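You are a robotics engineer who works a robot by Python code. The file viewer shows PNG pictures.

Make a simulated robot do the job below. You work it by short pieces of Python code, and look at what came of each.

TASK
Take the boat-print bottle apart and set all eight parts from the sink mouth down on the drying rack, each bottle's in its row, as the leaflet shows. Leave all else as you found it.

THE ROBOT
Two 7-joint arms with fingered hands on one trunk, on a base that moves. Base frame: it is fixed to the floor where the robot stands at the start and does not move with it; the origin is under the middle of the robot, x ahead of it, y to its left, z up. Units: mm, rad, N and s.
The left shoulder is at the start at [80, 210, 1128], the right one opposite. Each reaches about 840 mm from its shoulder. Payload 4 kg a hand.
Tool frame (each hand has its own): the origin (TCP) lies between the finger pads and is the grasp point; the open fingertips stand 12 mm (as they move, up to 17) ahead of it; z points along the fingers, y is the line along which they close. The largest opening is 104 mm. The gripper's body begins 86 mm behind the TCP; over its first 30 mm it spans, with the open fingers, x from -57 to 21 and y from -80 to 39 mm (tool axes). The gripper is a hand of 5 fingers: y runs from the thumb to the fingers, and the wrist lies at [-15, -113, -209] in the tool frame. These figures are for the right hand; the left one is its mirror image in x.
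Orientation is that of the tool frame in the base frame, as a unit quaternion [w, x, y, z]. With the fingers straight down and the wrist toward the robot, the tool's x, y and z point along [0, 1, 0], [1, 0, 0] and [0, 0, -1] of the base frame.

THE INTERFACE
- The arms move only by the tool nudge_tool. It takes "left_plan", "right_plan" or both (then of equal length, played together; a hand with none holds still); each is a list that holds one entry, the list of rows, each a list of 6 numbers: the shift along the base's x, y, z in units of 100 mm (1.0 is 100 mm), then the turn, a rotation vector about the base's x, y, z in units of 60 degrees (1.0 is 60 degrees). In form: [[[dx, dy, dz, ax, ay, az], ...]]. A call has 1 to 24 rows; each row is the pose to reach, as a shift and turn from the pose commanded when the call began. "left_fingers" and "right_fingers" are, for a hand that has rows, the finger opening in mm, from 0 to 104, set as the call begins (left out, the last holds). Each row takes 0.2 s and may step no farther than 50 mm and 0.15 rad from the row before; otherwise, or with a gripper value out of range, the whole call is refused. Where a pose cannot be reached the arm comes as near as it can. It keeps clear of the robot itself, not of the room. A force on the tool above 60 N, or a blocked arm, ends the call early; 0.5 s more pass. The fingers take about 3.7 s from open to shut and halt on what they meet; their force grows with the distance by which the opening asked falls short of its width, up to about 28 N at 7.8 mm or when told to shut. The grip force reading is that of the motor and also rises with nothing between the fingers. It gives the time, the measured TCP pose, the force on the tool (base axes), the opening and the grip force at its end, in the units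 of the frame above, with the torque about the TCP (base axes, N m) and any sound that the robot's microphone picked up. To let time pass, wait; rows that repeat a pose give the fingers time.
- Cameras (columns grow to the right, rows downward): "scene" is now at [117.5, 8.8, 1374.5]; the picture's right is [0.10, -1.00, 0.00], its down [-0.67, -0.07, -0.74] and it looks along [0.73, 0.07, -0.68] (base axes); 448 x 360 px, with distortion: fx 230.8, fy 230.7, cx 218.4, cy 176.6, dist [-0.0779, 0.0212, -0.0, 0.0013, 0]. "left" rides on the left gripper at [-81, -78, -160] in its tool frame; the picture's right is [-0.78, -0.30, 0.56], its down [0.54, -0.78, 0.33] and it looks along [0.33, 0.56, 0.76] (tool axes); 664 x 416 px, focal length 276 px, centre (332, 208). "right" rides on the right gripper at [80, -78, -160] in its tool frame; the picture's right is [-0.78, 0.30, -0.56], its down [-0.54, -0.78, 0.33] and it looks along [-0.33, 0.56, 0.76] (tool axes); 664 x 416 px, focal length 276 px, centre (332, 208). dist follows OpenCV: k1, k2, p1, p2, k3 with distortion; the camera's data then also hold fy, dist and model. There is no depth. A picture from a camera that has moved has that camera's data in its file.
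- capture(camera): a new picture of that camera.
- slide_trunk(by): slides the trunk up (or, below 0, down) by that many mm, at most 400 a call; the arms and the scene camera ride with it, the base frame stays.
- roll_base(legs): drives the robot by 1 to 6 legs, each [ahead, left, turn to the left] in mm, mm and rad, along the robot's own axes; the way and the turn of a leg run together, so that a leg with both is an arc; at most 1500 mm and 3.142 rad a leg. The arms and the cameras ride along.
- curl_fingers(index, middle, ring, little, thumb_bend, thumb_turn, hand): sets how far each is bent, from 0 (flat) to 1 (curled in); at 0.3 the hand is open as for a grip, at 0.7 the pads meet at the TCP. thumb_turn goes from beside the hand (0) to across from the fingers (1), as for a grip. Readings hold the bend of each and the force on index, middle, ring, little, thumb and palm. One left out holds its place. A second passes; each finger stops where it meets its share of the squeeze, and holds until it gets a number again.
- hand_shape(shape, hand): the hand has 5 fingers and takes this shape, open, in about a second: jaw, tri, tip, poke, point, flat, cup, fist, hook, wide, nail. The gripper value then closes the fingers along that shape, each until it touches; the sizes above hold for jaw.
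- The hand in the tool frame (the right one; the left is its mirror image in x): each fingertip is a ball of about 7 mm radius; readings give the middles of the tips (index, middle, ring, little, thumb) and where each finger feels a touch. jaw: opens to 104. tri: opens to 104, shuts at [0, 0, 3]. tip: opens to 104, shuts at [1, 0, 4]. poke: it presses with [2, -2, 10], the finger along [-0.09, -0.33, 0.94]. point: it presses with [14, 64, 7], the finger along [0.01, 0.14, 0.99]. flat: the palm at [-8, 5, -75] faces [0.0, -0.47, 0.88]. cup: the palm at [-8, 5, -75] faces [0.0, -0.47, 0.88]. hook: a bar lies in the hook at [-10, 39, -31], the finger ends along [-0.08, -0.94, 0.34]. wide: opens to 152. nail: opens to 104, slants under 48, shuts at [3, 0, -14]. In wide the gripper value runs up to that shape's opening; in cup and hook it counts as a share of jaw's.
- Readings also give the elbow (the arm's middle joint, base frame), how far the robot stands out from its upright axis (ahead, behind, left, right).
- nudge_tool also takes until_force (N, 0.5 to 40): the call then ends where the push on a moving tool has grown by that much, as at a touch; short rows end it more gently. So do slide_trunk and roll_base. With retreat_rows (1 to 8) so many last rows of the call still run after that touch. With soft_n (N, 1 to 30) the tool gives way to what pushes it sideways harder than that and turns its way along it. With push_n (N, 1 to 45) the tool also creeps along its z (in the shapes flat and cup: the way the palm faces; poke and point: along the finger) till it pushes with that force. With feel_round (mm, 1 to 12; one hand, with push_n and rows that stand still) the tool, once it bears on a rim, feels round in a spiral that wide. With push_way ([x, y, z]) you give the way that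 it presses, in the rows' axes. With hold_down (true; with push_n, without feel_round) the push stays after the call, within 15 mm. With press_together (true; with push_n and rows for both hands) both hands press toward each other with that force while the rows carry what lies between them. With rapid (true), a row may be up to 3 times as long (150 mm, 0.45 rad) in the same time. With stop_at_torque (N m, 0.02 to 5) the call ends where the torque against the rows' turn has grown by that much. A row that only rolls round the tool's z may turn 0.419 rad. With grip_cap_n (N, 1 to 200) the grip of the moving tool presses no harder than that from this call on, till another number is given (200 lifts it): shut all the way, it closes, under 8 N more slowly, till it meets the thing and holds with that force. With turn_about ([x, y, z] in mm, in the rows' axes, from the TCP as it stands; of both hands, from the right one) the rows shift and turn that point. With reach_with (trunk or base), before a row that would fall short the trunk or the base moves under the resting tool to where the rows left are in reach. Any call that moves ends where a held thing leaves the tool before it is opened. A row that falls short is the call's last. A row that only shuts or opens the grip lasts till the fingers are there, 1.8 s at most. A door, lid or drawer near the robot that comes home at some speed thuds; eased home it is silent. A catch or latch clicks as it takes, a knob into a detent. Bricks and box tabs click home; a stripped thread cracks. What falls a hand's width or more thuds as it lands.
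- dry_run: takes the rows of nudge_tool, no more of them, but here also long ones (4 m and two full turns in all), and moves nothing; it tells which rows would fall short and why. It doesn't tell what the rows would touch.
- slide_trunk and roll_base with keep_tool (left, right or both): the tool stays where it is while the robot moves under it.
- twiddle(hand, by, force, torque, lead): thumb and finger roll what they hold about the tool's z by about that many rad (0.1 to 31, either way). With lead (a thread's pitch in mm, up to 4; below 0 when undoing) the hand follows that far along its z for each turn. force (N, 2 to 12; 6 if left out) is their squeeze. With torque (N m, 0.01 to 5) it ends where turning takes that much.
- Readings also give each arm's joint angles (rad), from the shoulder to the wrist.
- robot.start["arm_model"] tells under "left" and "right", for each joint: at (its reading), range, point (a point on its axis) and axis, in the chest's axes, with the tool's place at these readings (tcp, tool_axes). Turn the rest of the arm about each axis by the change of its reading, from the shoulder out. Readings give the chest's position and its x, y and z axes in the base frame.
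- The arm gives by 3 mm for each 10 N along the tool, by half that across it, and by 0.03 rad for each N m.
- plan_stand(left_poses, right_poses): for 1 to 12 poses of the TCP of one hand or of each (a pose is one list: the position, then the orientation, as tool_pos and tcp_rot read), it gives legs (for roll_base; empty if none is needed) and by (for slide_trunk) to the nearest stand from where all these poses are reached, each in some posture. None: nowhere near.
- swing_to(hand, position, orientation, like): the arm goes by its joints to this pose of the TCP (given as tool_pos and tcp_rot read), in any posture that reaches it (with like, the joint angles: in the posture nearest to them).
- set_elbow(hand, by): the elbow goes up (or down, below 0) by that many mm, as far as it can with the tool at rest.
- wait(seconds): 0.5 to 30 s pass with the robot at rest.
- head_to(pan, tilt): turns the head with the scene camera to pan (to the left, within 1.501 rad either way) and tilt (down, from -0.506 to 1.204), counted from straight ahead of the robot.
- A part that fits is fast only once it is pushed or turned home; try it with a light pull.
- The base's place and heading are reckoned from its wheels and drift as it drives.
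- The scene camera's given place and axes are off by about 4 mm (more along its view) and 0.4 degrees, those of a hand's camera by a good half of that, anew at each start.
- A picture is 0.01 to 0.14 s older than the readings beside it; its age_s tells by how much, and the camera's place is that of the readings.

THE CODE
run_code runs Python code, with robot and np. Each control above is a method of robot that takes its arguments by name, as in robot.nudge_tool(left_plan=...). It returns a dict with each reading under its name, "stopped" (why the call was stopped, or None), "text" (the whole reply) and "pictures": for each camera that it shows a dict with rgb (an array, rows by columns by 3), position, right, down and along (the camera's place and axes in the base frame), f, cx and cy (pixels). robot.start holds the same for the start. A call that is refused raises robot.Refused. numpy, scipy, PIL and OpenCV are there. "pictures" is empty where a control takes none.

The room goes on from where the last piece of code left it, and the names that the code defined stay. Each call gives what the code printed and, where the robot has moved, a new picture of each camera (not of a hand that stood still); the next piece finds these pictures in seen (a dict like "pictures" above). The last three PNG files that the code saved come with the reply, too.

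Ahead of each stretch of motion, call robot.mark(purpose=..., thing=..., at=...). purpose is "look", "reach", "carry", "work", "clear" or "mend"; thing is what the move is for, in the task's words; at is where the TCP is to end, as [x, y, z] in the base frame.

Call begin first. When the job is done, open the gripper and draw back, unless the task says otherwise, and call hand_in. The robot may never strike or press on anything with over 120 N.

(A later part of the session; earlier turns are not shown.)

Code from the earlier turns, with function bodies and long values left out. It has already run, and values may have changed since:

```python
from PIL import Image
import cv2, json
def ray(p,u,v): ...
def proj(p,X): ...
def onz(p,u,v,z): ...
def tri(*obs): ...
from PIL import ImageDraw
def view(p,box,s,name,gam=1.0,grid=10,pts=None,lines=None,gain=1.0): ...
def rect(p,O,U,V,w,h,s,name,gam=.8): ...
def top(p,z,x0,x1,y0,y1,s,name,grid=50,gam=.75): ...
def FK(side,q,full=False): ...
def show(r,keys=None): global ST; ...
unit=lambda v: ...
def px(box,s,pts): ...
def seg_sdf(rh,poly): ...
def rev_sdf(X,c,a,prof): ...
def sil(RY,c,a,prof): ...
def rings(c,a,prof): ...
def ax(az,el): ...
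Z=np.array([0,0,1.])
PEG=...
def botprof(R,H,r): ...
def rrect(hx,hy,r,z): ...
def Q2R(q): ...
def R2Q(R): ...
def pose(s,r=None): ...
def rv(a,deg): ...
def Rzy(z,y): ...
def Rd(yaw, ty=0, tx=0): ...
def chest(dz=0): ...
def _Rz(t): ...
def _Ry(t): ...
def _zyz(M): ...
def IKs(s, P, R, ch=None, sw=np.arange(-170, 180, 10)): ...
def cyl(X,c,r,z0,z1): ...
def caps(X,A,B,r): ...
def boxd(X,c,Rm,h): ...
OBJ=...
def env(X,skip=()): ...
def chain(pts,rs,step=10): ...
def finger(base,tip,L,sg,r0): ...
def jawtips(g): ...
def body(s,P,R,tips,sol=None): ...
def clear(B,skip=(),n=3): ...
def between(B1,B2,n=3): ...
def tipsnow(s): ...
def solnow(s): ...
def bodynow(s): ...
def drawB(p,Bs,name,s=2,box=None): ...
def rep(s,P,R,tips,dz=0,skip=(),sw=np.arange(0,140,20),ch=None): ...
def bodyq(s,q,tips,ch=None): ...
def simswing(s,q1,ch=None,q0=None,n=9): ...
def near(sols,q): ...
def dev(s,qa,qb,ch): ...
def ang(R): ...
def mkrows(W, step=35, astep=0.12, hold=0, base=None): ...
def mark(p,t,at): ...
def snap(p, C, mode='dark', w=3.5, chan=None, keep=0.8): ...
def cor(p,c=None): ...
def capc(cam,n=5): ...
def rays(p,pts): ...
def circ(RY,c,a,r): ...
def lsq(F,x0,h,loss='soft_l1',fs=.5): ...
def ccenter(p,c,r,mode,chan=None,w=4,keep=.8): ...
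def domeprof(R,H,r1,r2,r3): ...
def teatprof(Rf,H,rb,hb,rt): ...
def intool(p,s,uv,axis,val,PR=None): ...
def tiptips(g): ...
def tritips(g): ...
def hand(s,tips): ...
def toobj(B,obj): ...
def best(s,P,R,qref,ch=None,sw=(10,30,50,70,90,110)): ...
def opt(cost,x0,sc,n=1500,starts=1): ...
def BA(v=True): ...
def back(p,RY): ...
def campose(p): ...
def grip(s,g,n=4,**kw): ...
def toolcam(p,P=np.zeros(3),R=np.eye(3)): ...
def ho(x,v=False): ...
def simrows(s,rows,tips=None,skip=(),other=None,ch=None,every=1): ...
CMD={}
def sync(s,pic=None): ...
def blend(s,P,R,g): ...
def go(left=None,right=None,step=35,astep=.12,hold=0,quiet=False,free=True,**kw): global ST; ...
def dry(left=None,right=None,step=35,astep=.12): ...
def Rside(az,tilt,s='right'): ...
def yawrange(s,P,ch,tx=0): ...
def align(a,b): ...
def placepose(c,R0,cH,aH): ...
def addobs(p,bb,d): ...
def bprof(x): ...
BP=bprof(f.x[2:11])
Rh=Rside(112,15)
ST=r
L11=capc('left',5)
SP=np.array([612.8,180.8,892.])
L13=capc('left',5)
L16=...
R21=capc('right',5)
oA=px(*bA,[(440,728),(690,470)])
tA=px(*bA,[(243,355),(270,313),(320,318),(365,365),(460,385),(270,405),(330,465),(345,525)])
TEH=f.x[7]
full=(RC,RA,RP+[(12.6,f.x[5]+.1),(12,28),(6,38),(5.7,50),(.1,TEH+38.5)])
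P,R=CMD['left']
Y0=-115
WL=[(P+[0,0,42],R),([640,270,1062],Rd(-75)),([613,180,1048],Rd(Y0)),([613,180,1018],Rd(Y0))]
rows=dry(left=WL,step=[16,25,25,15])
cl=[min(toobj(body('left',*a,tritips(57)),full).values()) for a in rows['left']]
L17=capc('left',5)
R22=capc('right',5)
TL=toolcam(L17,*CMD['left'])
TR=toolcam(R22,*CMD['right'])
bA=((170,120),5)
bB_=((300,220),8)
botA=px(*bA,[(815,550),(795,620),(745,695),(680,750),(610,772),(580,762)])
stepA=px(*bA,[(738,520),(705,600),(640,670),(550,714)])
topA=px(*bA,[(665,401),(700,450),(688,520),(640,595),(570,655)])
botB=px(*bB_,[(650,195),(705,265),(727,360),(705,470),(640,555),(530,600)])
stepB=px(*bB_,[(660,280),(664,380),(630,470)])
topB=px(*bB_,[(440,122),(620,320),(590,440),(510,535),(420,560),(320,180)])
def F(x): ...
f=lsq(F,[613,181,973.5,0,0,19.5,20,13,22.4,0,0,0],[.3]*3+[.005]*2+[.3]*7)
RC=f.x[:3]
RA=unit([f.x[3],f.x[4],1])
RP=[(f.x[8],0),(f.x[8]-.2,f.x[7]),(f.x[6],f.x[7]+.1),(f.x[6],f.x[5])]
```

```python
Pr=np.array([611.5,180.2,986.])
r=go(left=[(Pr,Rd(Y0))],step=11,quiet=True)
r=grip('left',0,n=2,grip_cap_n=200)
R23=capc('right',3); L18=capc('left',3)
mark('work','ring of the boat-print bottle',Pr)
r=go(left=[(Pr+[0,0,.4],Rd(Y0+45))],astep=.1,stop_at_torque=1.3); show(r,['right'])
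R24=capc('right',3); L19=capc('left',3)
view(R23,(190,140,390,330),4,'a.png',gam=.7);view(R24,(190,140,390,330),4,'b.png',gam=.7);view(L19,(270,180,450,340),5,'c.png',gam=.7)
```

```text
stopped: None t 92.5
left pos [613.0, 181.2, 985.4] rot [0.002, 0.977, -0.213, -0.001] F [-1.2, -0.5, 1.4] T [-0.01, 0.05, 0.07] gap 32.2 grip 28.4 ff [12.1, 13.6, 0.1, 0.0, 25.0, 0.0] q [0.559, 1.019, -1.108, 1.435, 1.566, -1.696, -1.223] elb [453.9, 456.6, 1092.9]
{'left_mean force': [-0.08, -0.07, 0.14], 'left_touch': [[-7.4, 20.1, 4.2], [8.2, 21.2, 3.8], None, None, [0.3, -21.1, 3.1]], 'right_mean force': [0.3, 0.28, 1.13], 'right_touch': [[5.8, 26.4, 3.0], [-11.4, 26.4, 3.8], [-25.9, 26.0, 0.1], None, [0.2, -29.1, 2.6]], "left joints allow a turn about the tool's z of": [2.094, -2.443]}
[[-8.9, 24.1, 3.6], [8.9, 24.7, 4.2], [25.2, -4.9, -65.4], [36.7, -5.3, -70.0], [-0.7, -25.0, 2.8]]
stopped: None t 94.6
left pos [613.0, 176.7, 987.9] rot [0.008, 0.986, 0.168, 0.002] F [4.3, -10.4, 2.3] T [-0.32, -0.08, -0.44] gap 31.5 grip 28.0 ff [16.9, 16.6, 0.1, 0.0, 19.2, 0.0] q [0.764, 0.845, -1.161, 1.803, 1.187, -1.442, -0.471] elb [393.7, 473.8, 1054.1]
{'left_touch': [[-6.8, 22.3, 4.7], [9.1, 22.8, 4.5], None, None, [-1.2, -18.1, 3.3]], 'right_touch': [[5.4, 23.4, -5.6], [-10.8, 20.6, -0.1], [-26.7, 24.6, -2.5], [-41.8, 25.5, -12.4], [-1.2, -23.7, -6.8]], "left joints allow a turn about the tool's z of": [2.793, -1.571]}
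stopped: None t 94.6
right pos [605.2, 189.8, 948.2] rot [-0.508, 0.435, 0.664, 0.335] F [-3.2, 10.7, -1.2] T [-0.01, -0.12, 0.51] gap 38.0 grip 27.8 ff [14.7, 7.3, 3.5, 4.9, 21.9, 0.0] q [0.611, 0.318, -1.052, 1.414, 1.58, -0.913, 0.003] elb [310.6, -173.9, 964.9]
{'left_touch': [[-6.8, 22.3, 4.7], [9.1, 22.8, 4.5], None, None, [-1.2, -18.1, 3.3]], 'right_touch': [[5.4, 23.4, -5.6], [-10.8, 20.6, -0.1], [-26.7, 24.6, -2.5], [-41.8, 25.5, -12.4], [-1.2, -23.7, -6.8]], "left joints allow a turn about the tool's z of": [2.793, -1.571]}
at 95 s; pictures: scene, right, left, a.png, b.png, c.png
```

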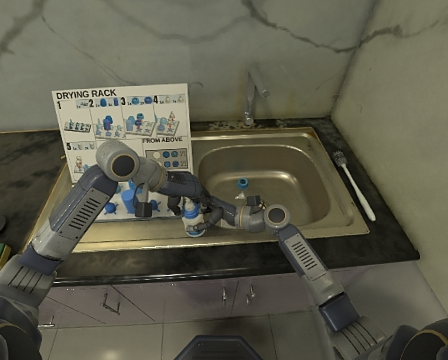

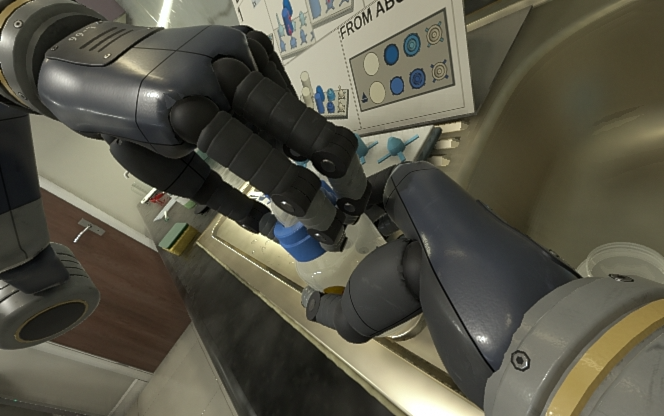

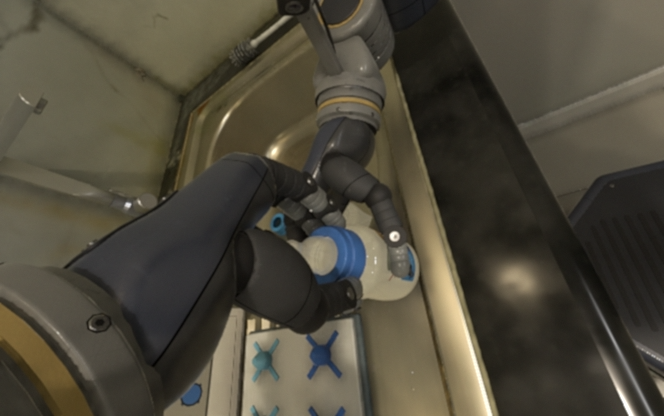

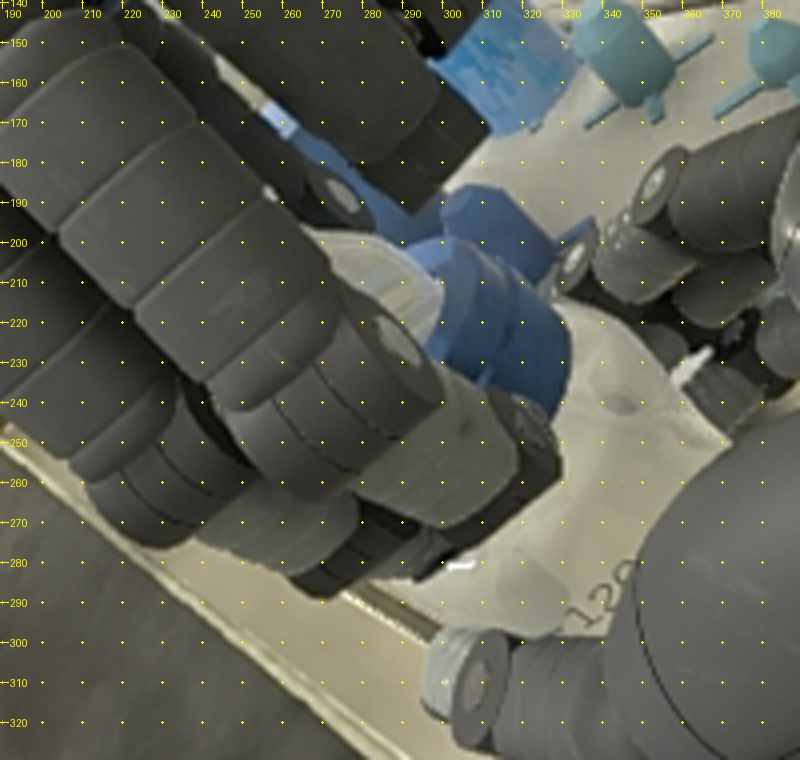

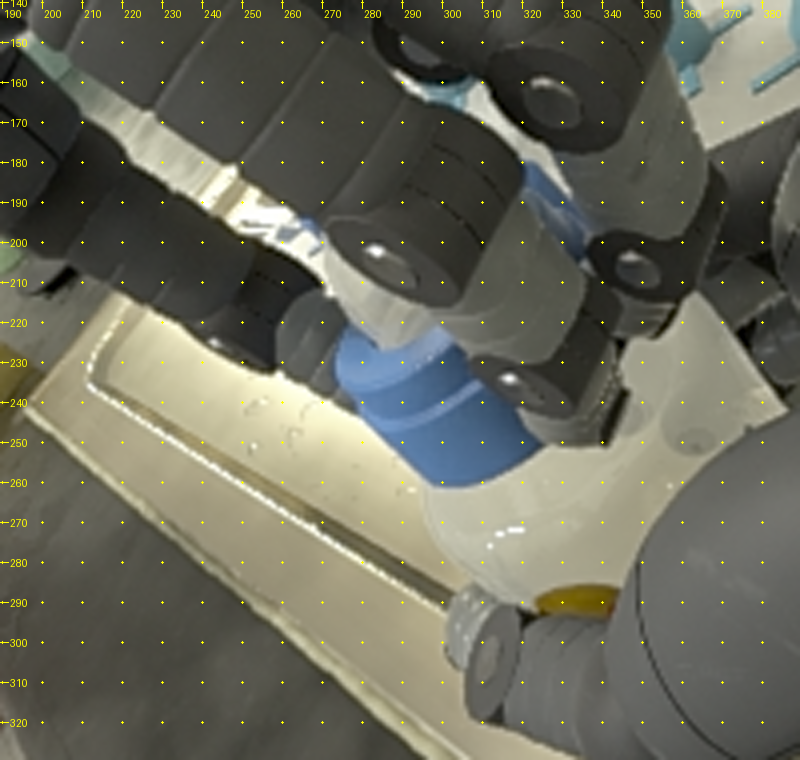

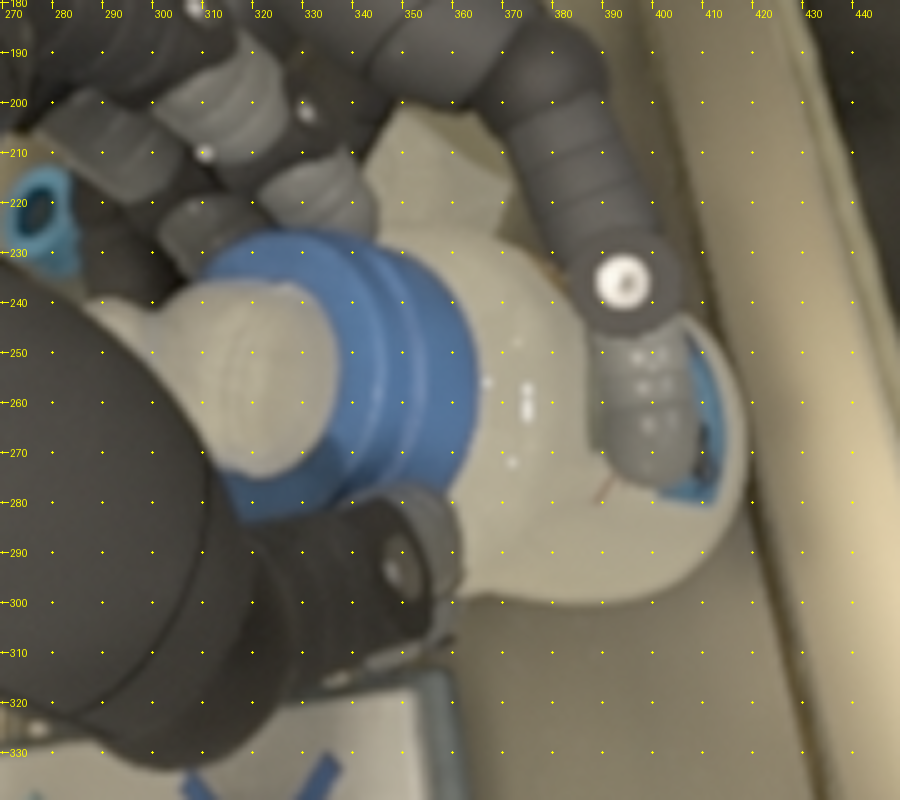

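```python
print(ST['right_fingertips'],ST['right_bend'],ST['left_fingertips'])
def handplane(p,P,R,x,name,s=5):
    im=rect(p,P+R@[x,90,-140],-R[:,1],R[:,2],180,180,s,None,.6); d=ImageDraw.Draw(im)
    for y in range(-80,90,10):
        d.text(((90-y)*s-6,2),str(y),fill=(255,255,0))
        for z in range(-130,40,10):
            X,Y=(90-y)*s,(z+140)*s; d.ellipse([X-1,Y-1,X+1,Y+1],fill=(255,255,0))
    for z in range(-130,40,10): d.text((2,(z+140)*s-5),str(z),fill=(255,255,0))
    im.save(name)
handplane(L11,np.array([613,178.3,950.5]),Rh,4,'a.png'); handplane(L13,np.array([612.7,183.4,949.6]),Rh,4,'b.png')
S9=capc('scene',6); view(S9,(160,175,250,250),11,'c.png',gam=.65)
```

```text
[[6.2, 23.5, 3.1], [-11.0, 24.8, 2.7], [-27.0, 28.1, 0.4], [-42.4, 28.9, -11.9], [0.4, -26.2, 1.5]] [0.57, 0.57, 0.54, 0.56, 0.55, 1.0] [[-8.0, 25.0, 4.2], [9.6, 27.0, 3.7], [24.8, -4.0, -65.9], [36.7, -5.3, -70.0], [-1.9, -22.8, 2.8]]
at 95 s; pictures: a.png, b.png, c.png
```

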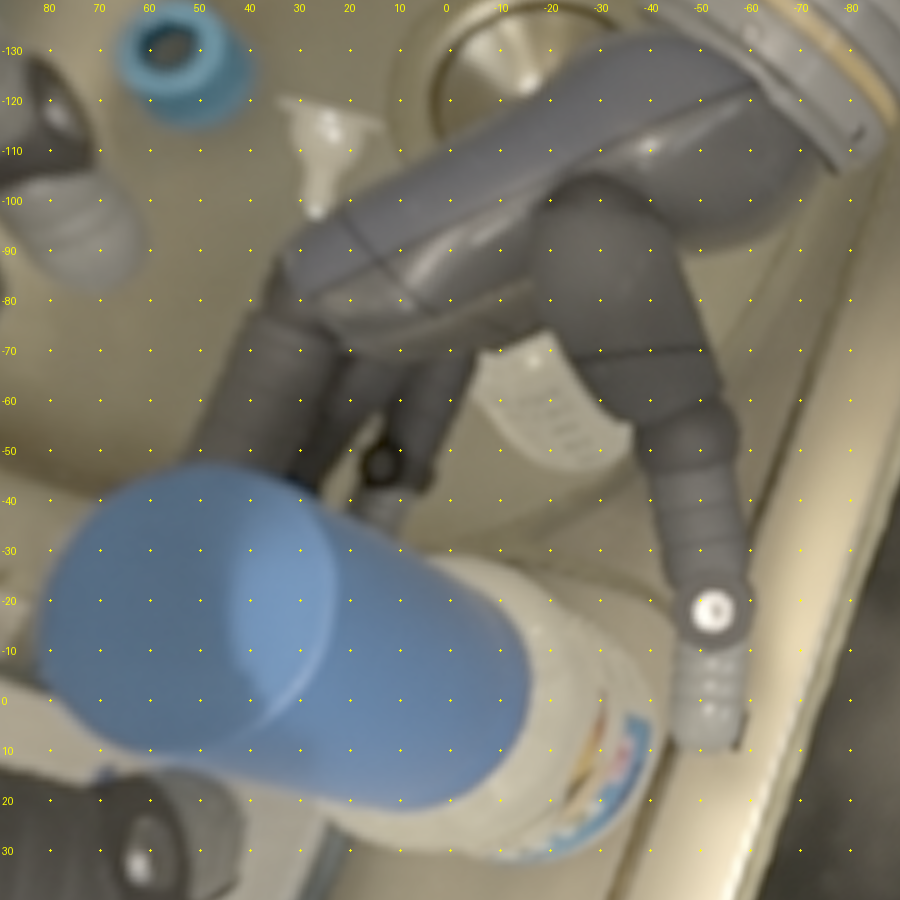

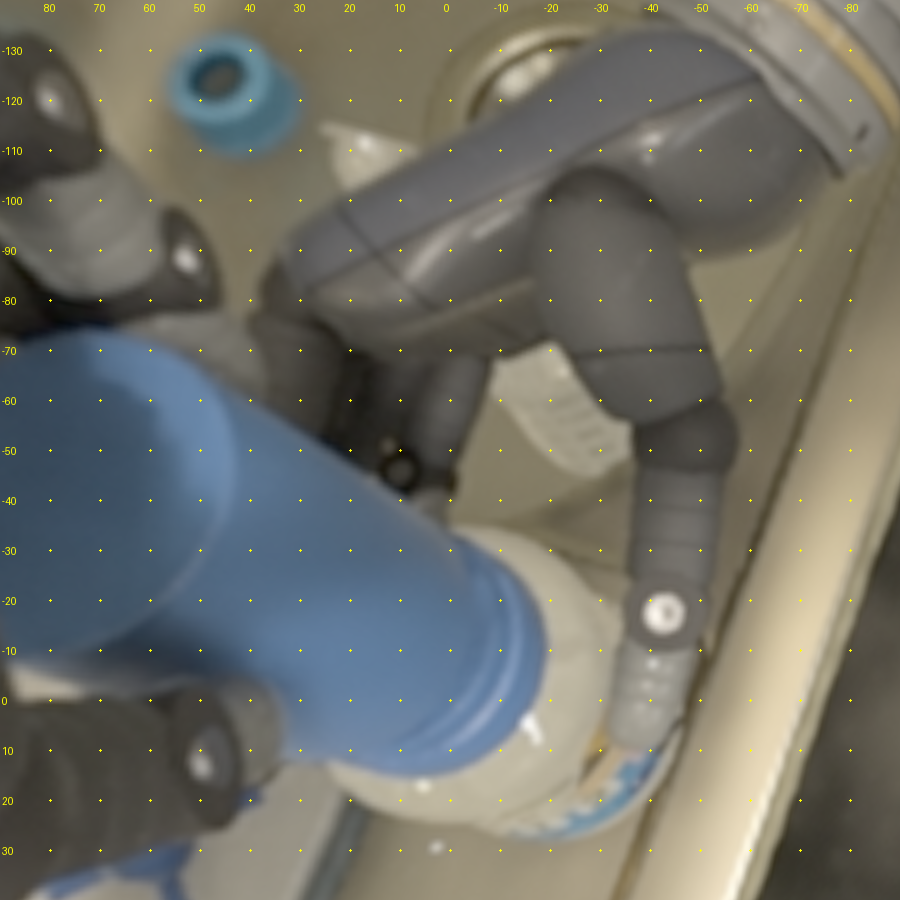

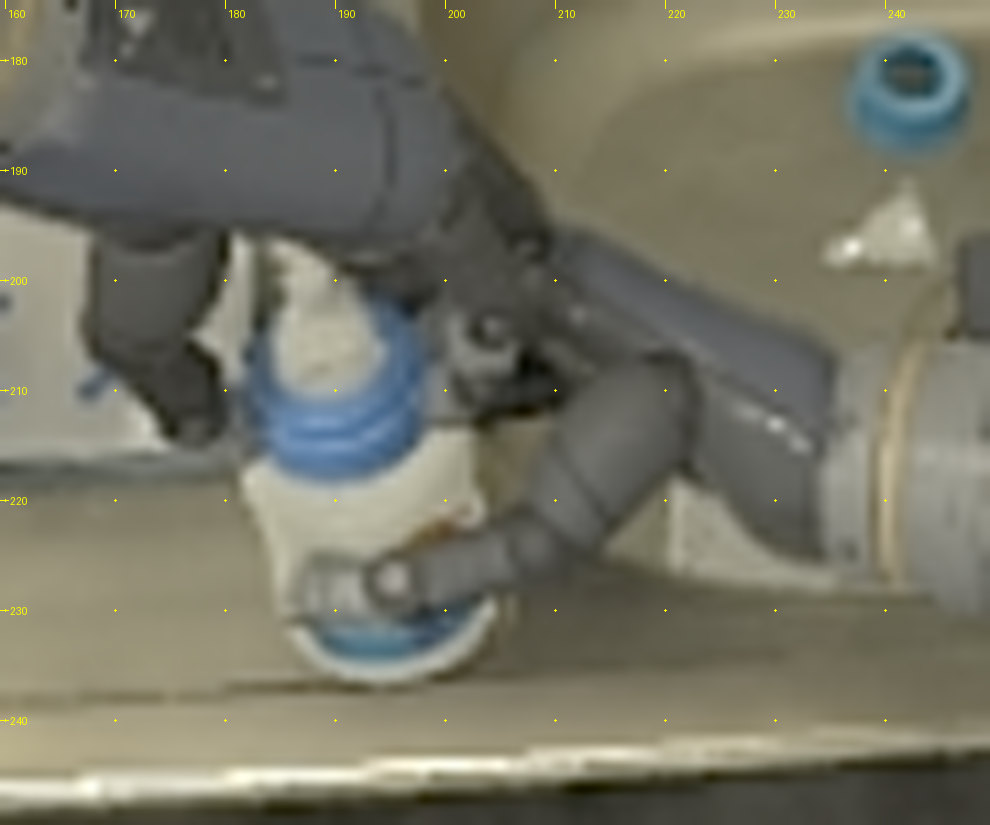

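```python
def avgpose(s,p): 
    P,R=pose(s); return (P+campose(p)[0])/2,R
TL2=toolcam(L19,*avgpose('left',L19)); TR2=toolcam(R24,*avgpose('right',R24))
bB_=((270,180),5); bA=((190,140),4); bS_=((160,175),11)
botB=px(*bB_,[(420,262),(465,325),(479,400),(462,475)]); topB=px(*bB_,[(300,228),(360,275),(385,370),(365,450),(230,248)])
oB=px(*bB_,[(480,228),(545,258),(710,340),(748,430),(725,535),(650,592),(570,604),(480,595)])
botA=px(*bA,[(530,452),(490,478),(450,488)]); oA=px(*bA,[(423,510),(445,560),(490,598),(700,295),(770,390)])
oS=px(*bS_,[(245,480),(275,560),(300,645),(380,684),(460,655),(495,600),(478,470)])
def F(x):
    a=unit([x[3],x[4],1]); c=x[:3]; c2=c+x[5:8]; c3=c+x[8:11]
    return np.r_[circ(rays(TL2,botB),c,a,22.1),circ(rays(TL2,topB),c+a*19.6,a,20.5),sil(rays(TL2,oB),c-a*80,a,BP[:8]),circ(rays(TR2,botA),c2,a,22.1),sil(rays(TR2,oA),c2-a*80,a,BP[:8]),sil(rays(S9,oS),c3-a*80,a,BP[:8])*.5,x[5:]*.4]
f=lsq(F,[613,175,975,0,0]+[0]*6,[.3]*3+[.005]*2+[.3]*6); print(f.x,np.abs(f.fun).max())
RC2=f.x[:3]; RA2=unit([f.x[3],f.x[4],1])
P,R=pose('right'); print('axis in right hand',R.T@(RC2-RA2*25-P),R.T@RA2,'bottom',RC2-RA2*80)
def unwrap(p,c,a,h0=0,h1=76,s=3):
    A=align(Z,a); az=np.radians(np.arange(60,360,1/s)); h=np.arange(h1,h0,-.5/s); r=np.interp(h,[q[1] for q in BP],[q[0] for q in BP])
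    N=np.stack([np.cos(az),np.sin(az),0*az],1)@A.T; X=c+h[:,None,None]*a+r[:,None,None]*N[None]
    uv=proj(p,X.reshape(-1,3)).reshape(len(h),len(az),2).astype(np.float32); im=cv2.remap(np.asarray(p['rgb']).astype(np.float32),uv[...,0],uv[...,1],cv2.INTER_CUBIC)
    im*=(((p['position']-X)*N[None]).sum(-1)>0)[...,None]
    im=Image.fromarray((np.clip(im/255,0,1)**.7*255).astype(np.uint8)); d=ImageDraw.Draw(im)
    for k in range(60,360,10): d.text(((k-60)*s,8),str(k),fill=(255,255,0)); d.line([(k-60)*s,0,(k-60)*s,8],fill=(255,255,0))
    return np.array(im)
Image.fromarray(np.vstack([unwrap(TL,RC-RA*80,RA),unwrap(TL2,RC2-RA2*80,RA2)])).save('a.png')
Image.fromarray(np.vstack([unwrap(TR,RC-RA*80,RA),unwrap(TR2,RC2+f.x[5:8]-RA2*80,RA2)])).save('b.png')
Image.fromarray(np.vstack([unwrap(L16,RC-RA*80,RA),unwrap(S9,RC2+f.x[8:11]-RA2*80,RA2)])).save('c.png')
```

```text
[614.421 174.521 976.007   0.09    0.085  -0.514  -0.801  -0.195   0.377  -1.882  -0.023] 1.3276888404057365
axis in right hand [ -1.969  -0.495 -18.863] [ 0.969  0.119 -0.217] bottom [607.245 167.782 896.615]
at 95 s; pictures: a.png, b.png, c.png
```

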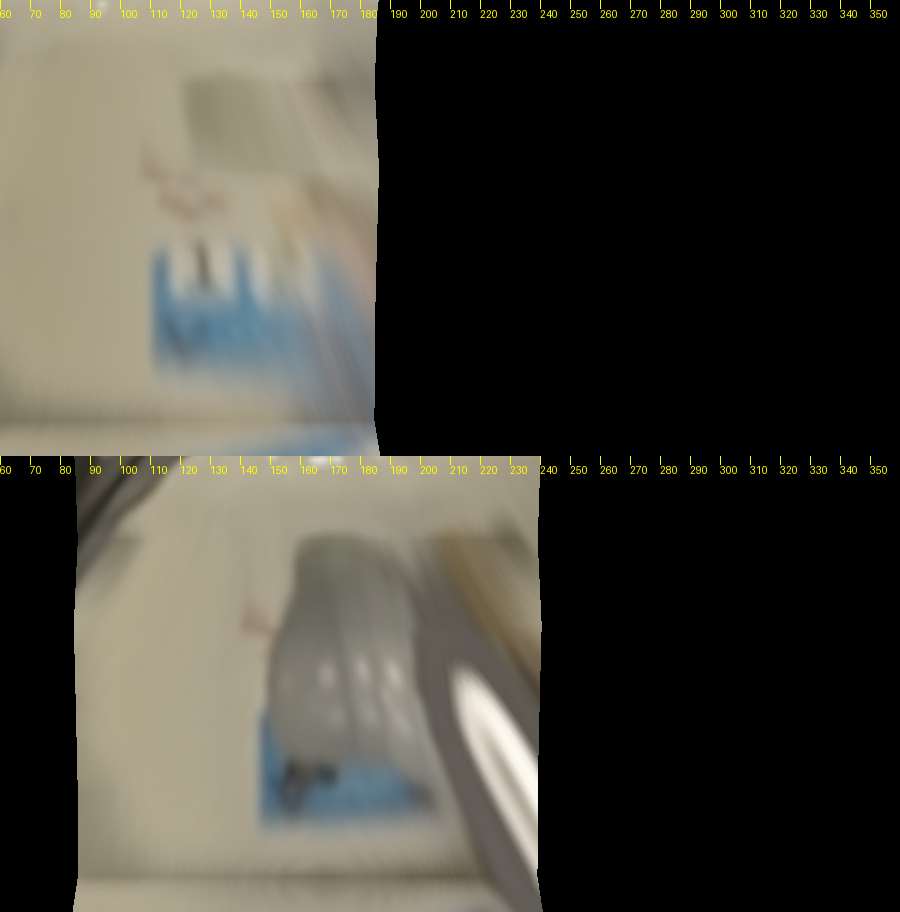

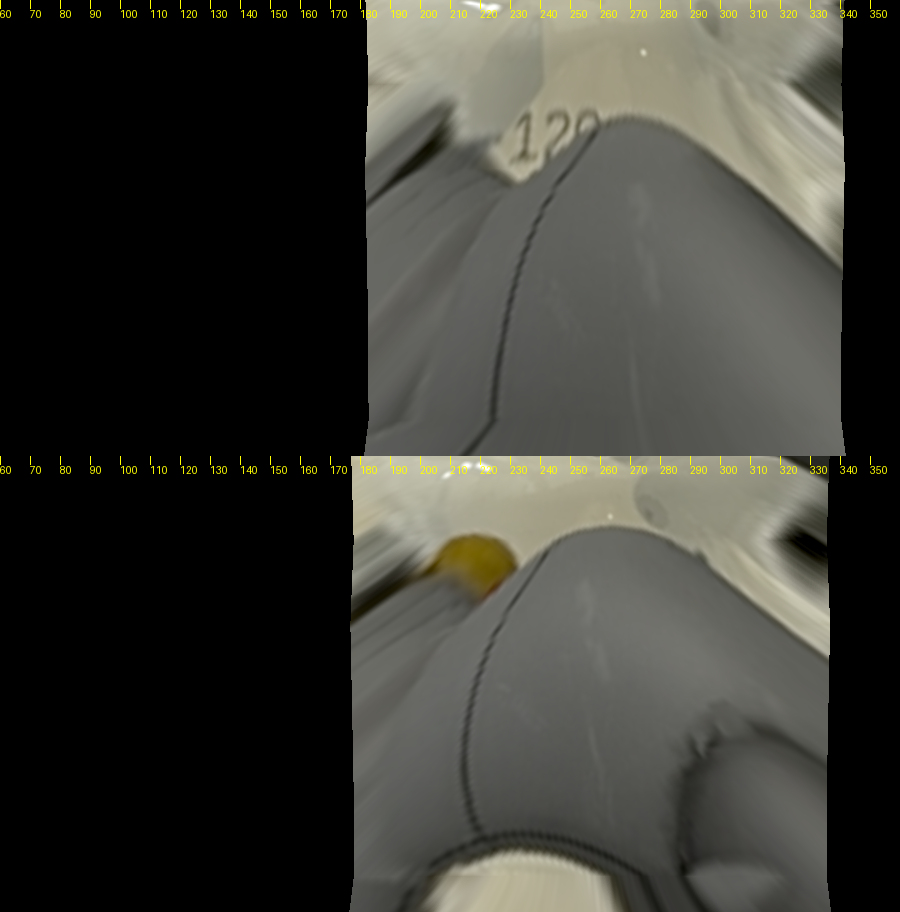

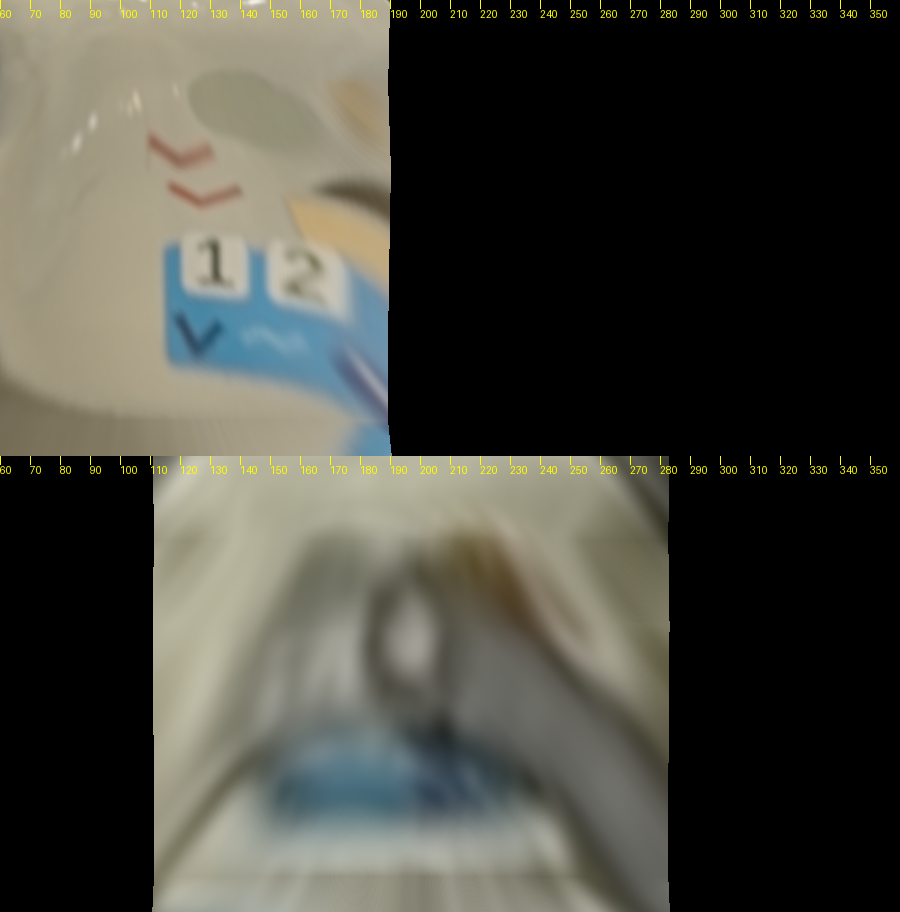

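```python
mark('mend','body of the boat-print bottle',[597,218,972])
CMD['left']=(Pr+[.5,.3,.2],Rd(Y0+45)); print(CMD['right'][0])
r=grip('right',78,n=1); show(r,['left'])
Rh2=Rside(112,4); PRc=CMD['right'][0]
r=go(left=[(Pr+[0,0,40],Rd(Y0+30))],right=[(PRc+[0,0,25],Rh2)],step=10,hold=1); print(r['right_fingertips'],r.get('left_touch'),r.get('right_touch'))
R25=capc('right',4); L20=capc('left',4); S10=capc('scene',5)
view(R25,(190,140,400,350),4,'a.png',gam=.7);view(L20,(270,180,450,340),5,'b.png',gam=.7); view(S10,(160,175,250,250),11,'c.png',gam=.65)
```

```text
[612.003 183.768 949.997]
stopped: None t 97.9
right pos [602.0, 194.8, 947.8] rot [-0.512, 0.423, 0.673, 0.327] F [0.0, 0.4, 0.5] T [-0.03, -0.03, 0.0] gap 78.8 grip 0.0 ff [0.0, 0.1, 0.0, 0.1, 0.0, 0.1] q [0.579, 0.342, -1.049, 1.395, 1.606, -0.922, -0.01] elb [318.8, -173.4, 967.2]
{'left_mean force': [1.04, -1.24, 3.11], 'left_touch': [[-6.2, 18.8, 4.9], [9.6, 20.5, 4.2], None, None, [-0.6, -20.3, 3.1]], 'right_mean force': [0.28, 0.69, -0.26], 'right hand out of reach, approached as far as the arm can': "row 1 (row 1: the arm can't take that pose from this posture; short by 0.0 mm and 0.07 rad)", "right joints allow a turn about the tool's z of": [2.793, -1.571]}
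[[5.2, 46.5, 4.6], [-11.2, 45.3, 3.8], [-28.5, 46.6, 0.4], [-43.6, 47.7, -14.8], [0.1, -47.5, 2.8]]
stopped: None t 97.9
left pos [612.2, 180.8, 986.9] rot [0.002, 0.985, 0.173, 0.0] F [0.2, -0.9, 1.9] T [0.0, 0.05, 0.01] gap 31.5 grip 25.6 ff [12.1, 15.4, 0.0, 0.0, 27.3, 0.1] q [0.77, 0.846, -1.162, 1.808, 1.176, -1.452, -0.457] elb [395.0, 478.8, 1053.5]
{'left_mean force': [1.04, -1.24, 3.11], 'left_touch': [[-6.2, 18.8, 4.9], [9.6, 20.5, 4.2], None, None, [-0.6, -20.3, 3.1]], 'right_mean force': [0.28, 0.69, -0.26], 'right hand out of reach, approached as far as the arm can': "row 1 (row 1: the arm can't take that pose from this posture; short by 0.0 mm and 0.07 rad)", "right joints allow a turn about the tool's z of": [2.793, -1.571]}
stopped: None t 99.2
left pos [611.7, 181.1, 1025.7] rot [0.0, 0.999, 0.042, -0.002] F [-0.3, 0.5, -0.9] T [0.04, -0.01, 0.0] gap 33.2 grip 19.5 ff [8.1, 10.6, 0.1, 0.0, 17.4, 0.0] q [0.675, 0.986, -1.063, 1.703, 1.408, -1.571, -0.66] elb [431.3, 477.6, 1082.4]
right pos [613.6, 183.7, 974.1] rot [-0.572, 0.388, 0.622, 0.368] F [-0.4, -0.1, -0.4] T [-0.03, 0.0, -0.01] gap 78.8 grip 0.1 ff [0.0, 0.1, 0.1, 0.1, 0.1, 0.2] q [0.538, 0.346, -0.96, 1.314, 1.827, -0.983, -0.087] elb [320.0, -170.1, 972.0]
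{'left_touch': [[-7.1, 17.5, 4.8], [6.5, 21.2, 3.3], None, None, [1.9, -21.5, 3.3]], "left joints allow a turn about the tool's z of": [2.618, -1.745], "right joints allow a turn about the tool's z of": [2.618, -1.396]}
[[5.2, 46.5, 4.6], [-11.2, 45.3, 3.8], [-28.5, 46.6, 0.4], [-43.6, 47.7, -14.8], [0.1, -47.5, 2.8]] [[-7.1, 17.5, 4.8], [6.5, 21.2, 3.3], None, None, [1.9, -21.5, 3.3]] None
at 99 s; pictures: scene, right, left, a.png, b.png, c.png
```

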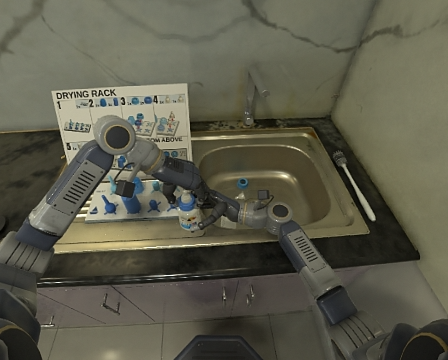

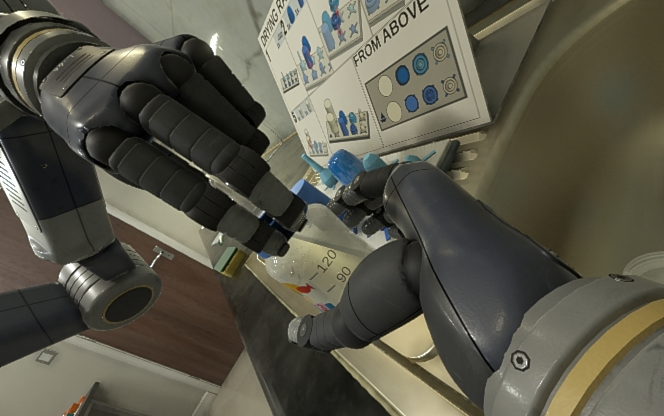

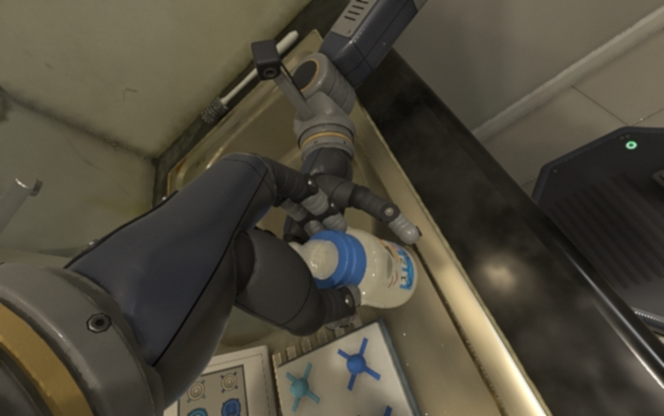

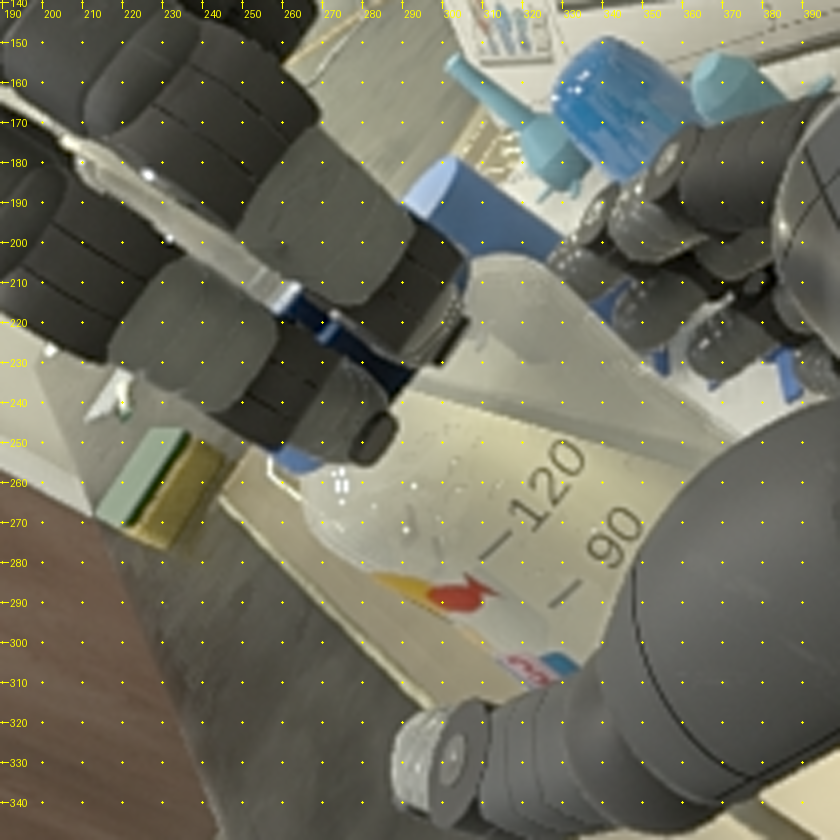

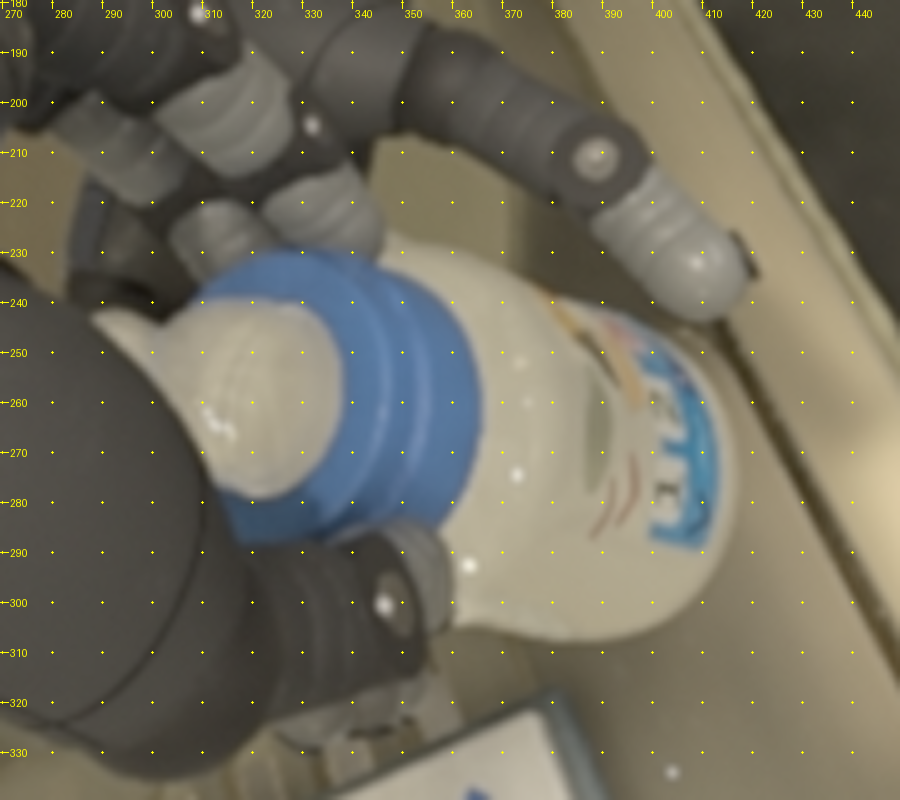

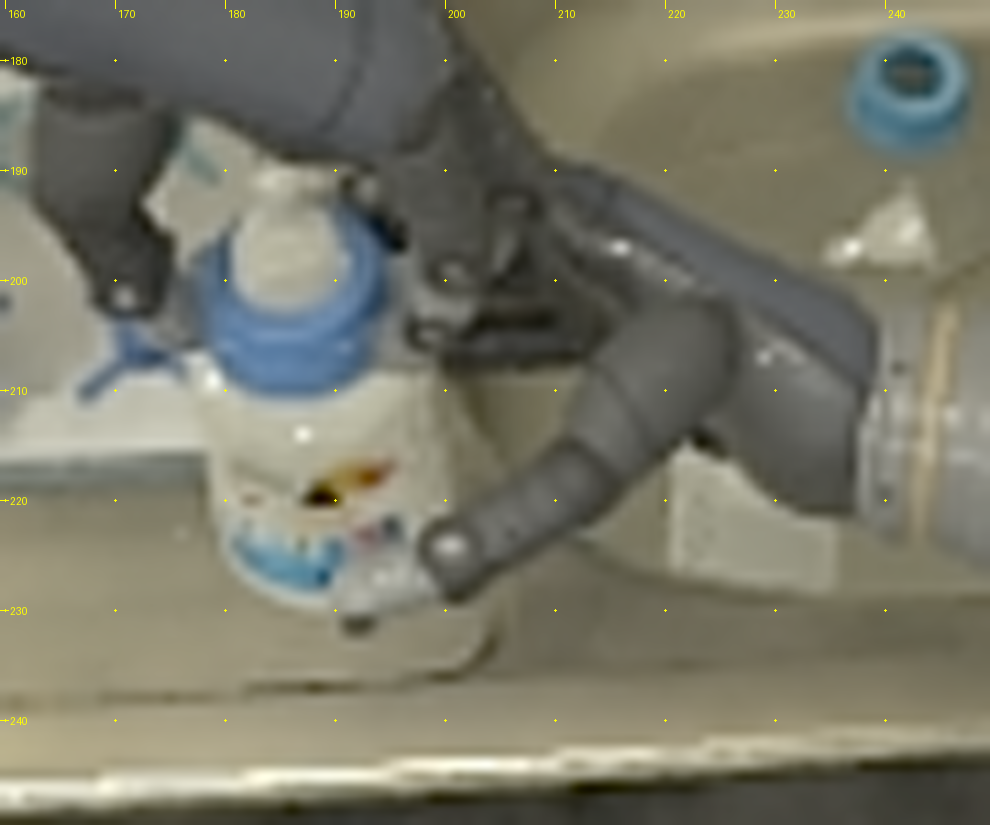

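```python
blend('left',*campose(L20),.3); blend('right',*campose(R25),.3)
TL2=toolcam(L20,*CMD['left']); TR2=toolcam(R25,*CMD['right'])
botB=px(*bB_,[(420,275),(468,340),(483,410),(465,490),(440,530)]); topB=px(*bB_,[(300,248),(360,290),(387,385),(365,465),(230,268)])
oB=px(*bB_,[(440,243),(520,282),(600,308),(690,355),(737,460),(720,555),(650,625),(560,644),(480,630)])
oA=px(*bA,[(303,510),(330,560),(400,605),(520,680),(500,253),(570,290),(720,420)]); botA=px(*bA,[(295,473)])
oS=px(*bS_,[(195,400),(210,490),(235,575),(290,606),(440,380),(447,470)]); botS=px(*bS_,[(215,360),(290,400),(365,365)])
def F(x):
    a=unit([x[3],x[4],1]); c=x[:3]; c2=c+x[5:8]; c3=c+x[8:11]
    return np.r_[circ(rays(TL2,botB),c,a,22.1),circ(rays(TL2,topB),c+a*19.6,a,20.5),sil(rays(TL2,oB),c-a*80,a,BP[:8]),circ(rays(TR2,botA),c2,a,22.1),sil(rays(TR2,oA),c2-a*80,a,BP[:8]),sil(rays(S10,oS),c3-a*80,a,BP[:8])*.5,circ(rays(S10,botS),c3,a,22.1)*.5,x[5:]*.4]
f=lsq(F,[613,180,1015,0,0]+[0]*6,[.3]*3+[.005]*2+[.3]*6); print(f.x,np.abs(f.fun).max())
RC2=f.x[:3]; RA2=unit([f.x[3],f.x[4],1]); PLc,RLc=CMD['left']; cH=RLc.T@(RC2-PLc); aH=RLc.T@RA2; print(cH,aH)
PRc,RRc=CMD['right']; print('in right',RRc.T@(RC2-RA2*38-PRc),RRc.T@RA2, ST['chest position'],ST['chest axes'])
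```

```text
[ 613.689  181.215 1014.687    0.066    0.014   -1.094    0.297   -0.675   -0.017   -1.602   -0.097] 2.260441941412659
[ 2.513 -1.114 10.721] [ 0.065 -0.008 -0.998]
in right [ 1.643 -2.53  -2.726] [ 0.994  0.073 -0.085] [173.5, 99.9, 1257.4] [[1.0, 0.0012, -0.0027], [-0.0012, 1.0, -0.0002], [0.0027, 0.0002, 1.0]]
at 99 s; pictures: none, as the robot has not moved
```

```python
A=RRc[:,0]
def leftfor(c,A,yaw):
    R=align(Rd(yaw)@aH,A)@Rd(yaw); return c-R@cH,R
W1=leftfor(PRc+RRc@[38,-2,-30],A,-115); W2=leftfor(PRc+RRc@[38,-3,-52],A,-115)
print(W2[0],[ (y,between(bodynow('right'),body('left',*leftfor(PRc+RRc@[38,-3,-46],A,y),tipsnow('left')),1)) for y in (-115,-70,-20,20)])
r=go(left=[W1],step=8,astep=.1,quiet=True)
r=go(left=[W2],step=3,until_force=2.5); show(r,['right'])
R26=capc('right',4); L21=capc('left',4); S11=capc('scene',5); sync('left',L21)
PLc,RLc=CMD['left']; print(RRc.T@(PLc+RLc@cH-PRc))
view(R26,(220,140,430,350),4,'a.png',gam=.7);view(L21,(270,180,450,340),5,'b.png',gam=.7); view(S11,(160,175,250,250),11,'c.png',gam=.65)
```

```text
[ 625.385  138.668 1026.925] [(-115, [(19.3, 'thb', 'mid')]), (-70, [(20.2, 'thb', 'idx')]), (-20, [(16.3, 'idx', 'mid')]), (20, [(18.1, 'idx', 'idx')])]
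left resync, off by [-1.8  5.6 -0.1]
stopped: stopped in row 8 (left hand): the force on the tool changed by as much as was asked; the commanded pose now lies on the row's line, as far along as the tool got t 103.1
left pos [623.6, 144.3, 1026.8] rot [0.03, 0.974, -0.217, 0.057] F [0.8, 2.5, 0.3] T [0.06, -0.03, -0.03] gap 32.7 grip 24.1 ff [8.8, 10.7, 0.0, 0.1, 22.2, 0.1] q [0.492, 1.063, -1.037, 1.484, 1.574, -1.634, -1.183] elb [467.8, 447.1, 1102.2]
{'left_touch': [[-7.7, 17.7, 4.2], [9.0, 20.4, 4.0], None, None, [0.0, -20.7, 3.0]], 'right_touch': [None, None, None, None, [9.0, -28.0, -61.7]], "left joints allow a turn about the tool's z of": [2.094, -2.269], 'stopped in row 8 (left hand)': "the force on the tool changed by as much as was asked; the commanded pose now lies on the row's line, as far along as the tool got"}
stopped: stopped in row 8 (left hand): the force on the tool changed by as much as was asked; the commanded pose now lies on the row's line, as far along as the tool got t 103.1
right pos [613.1, 183.1, 975.0] rot [-0.572, 0.387, 0.622, 0.369] F [-0.5, -2.8, 0.2] T [0.04, -0.01, 0.02] gap 78.8 grip 0.1 ff [0.0, 0.0, 0.1, 0.0, 2.0, 0.0] q [0.539, 0.344, -0.958, 1.311, 1.829, -0.988, -0.093] elb [317.7, -169.6, 972.2]
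{'left_touch': [[-7.7, 17.7, 4.2], [9.0, 20.4, 4.0], None, None, [0.0, -20.7, 3.0]], 'right_touch': [None, None, None, None, [9.0, -28.0, -61.7]], "left joints allow a turn about the tool's z of": [2.094, -2.269], 'stopped in row 8 (left hand)': "the force on the tool changed by as much as was asked; the commanded pose now lies on the row's line, as far along as the tool got"}
[ 38.05   -2.692 -47.772]
at 103 s; pictures: scene, left, a.png, b.png, c.png
```

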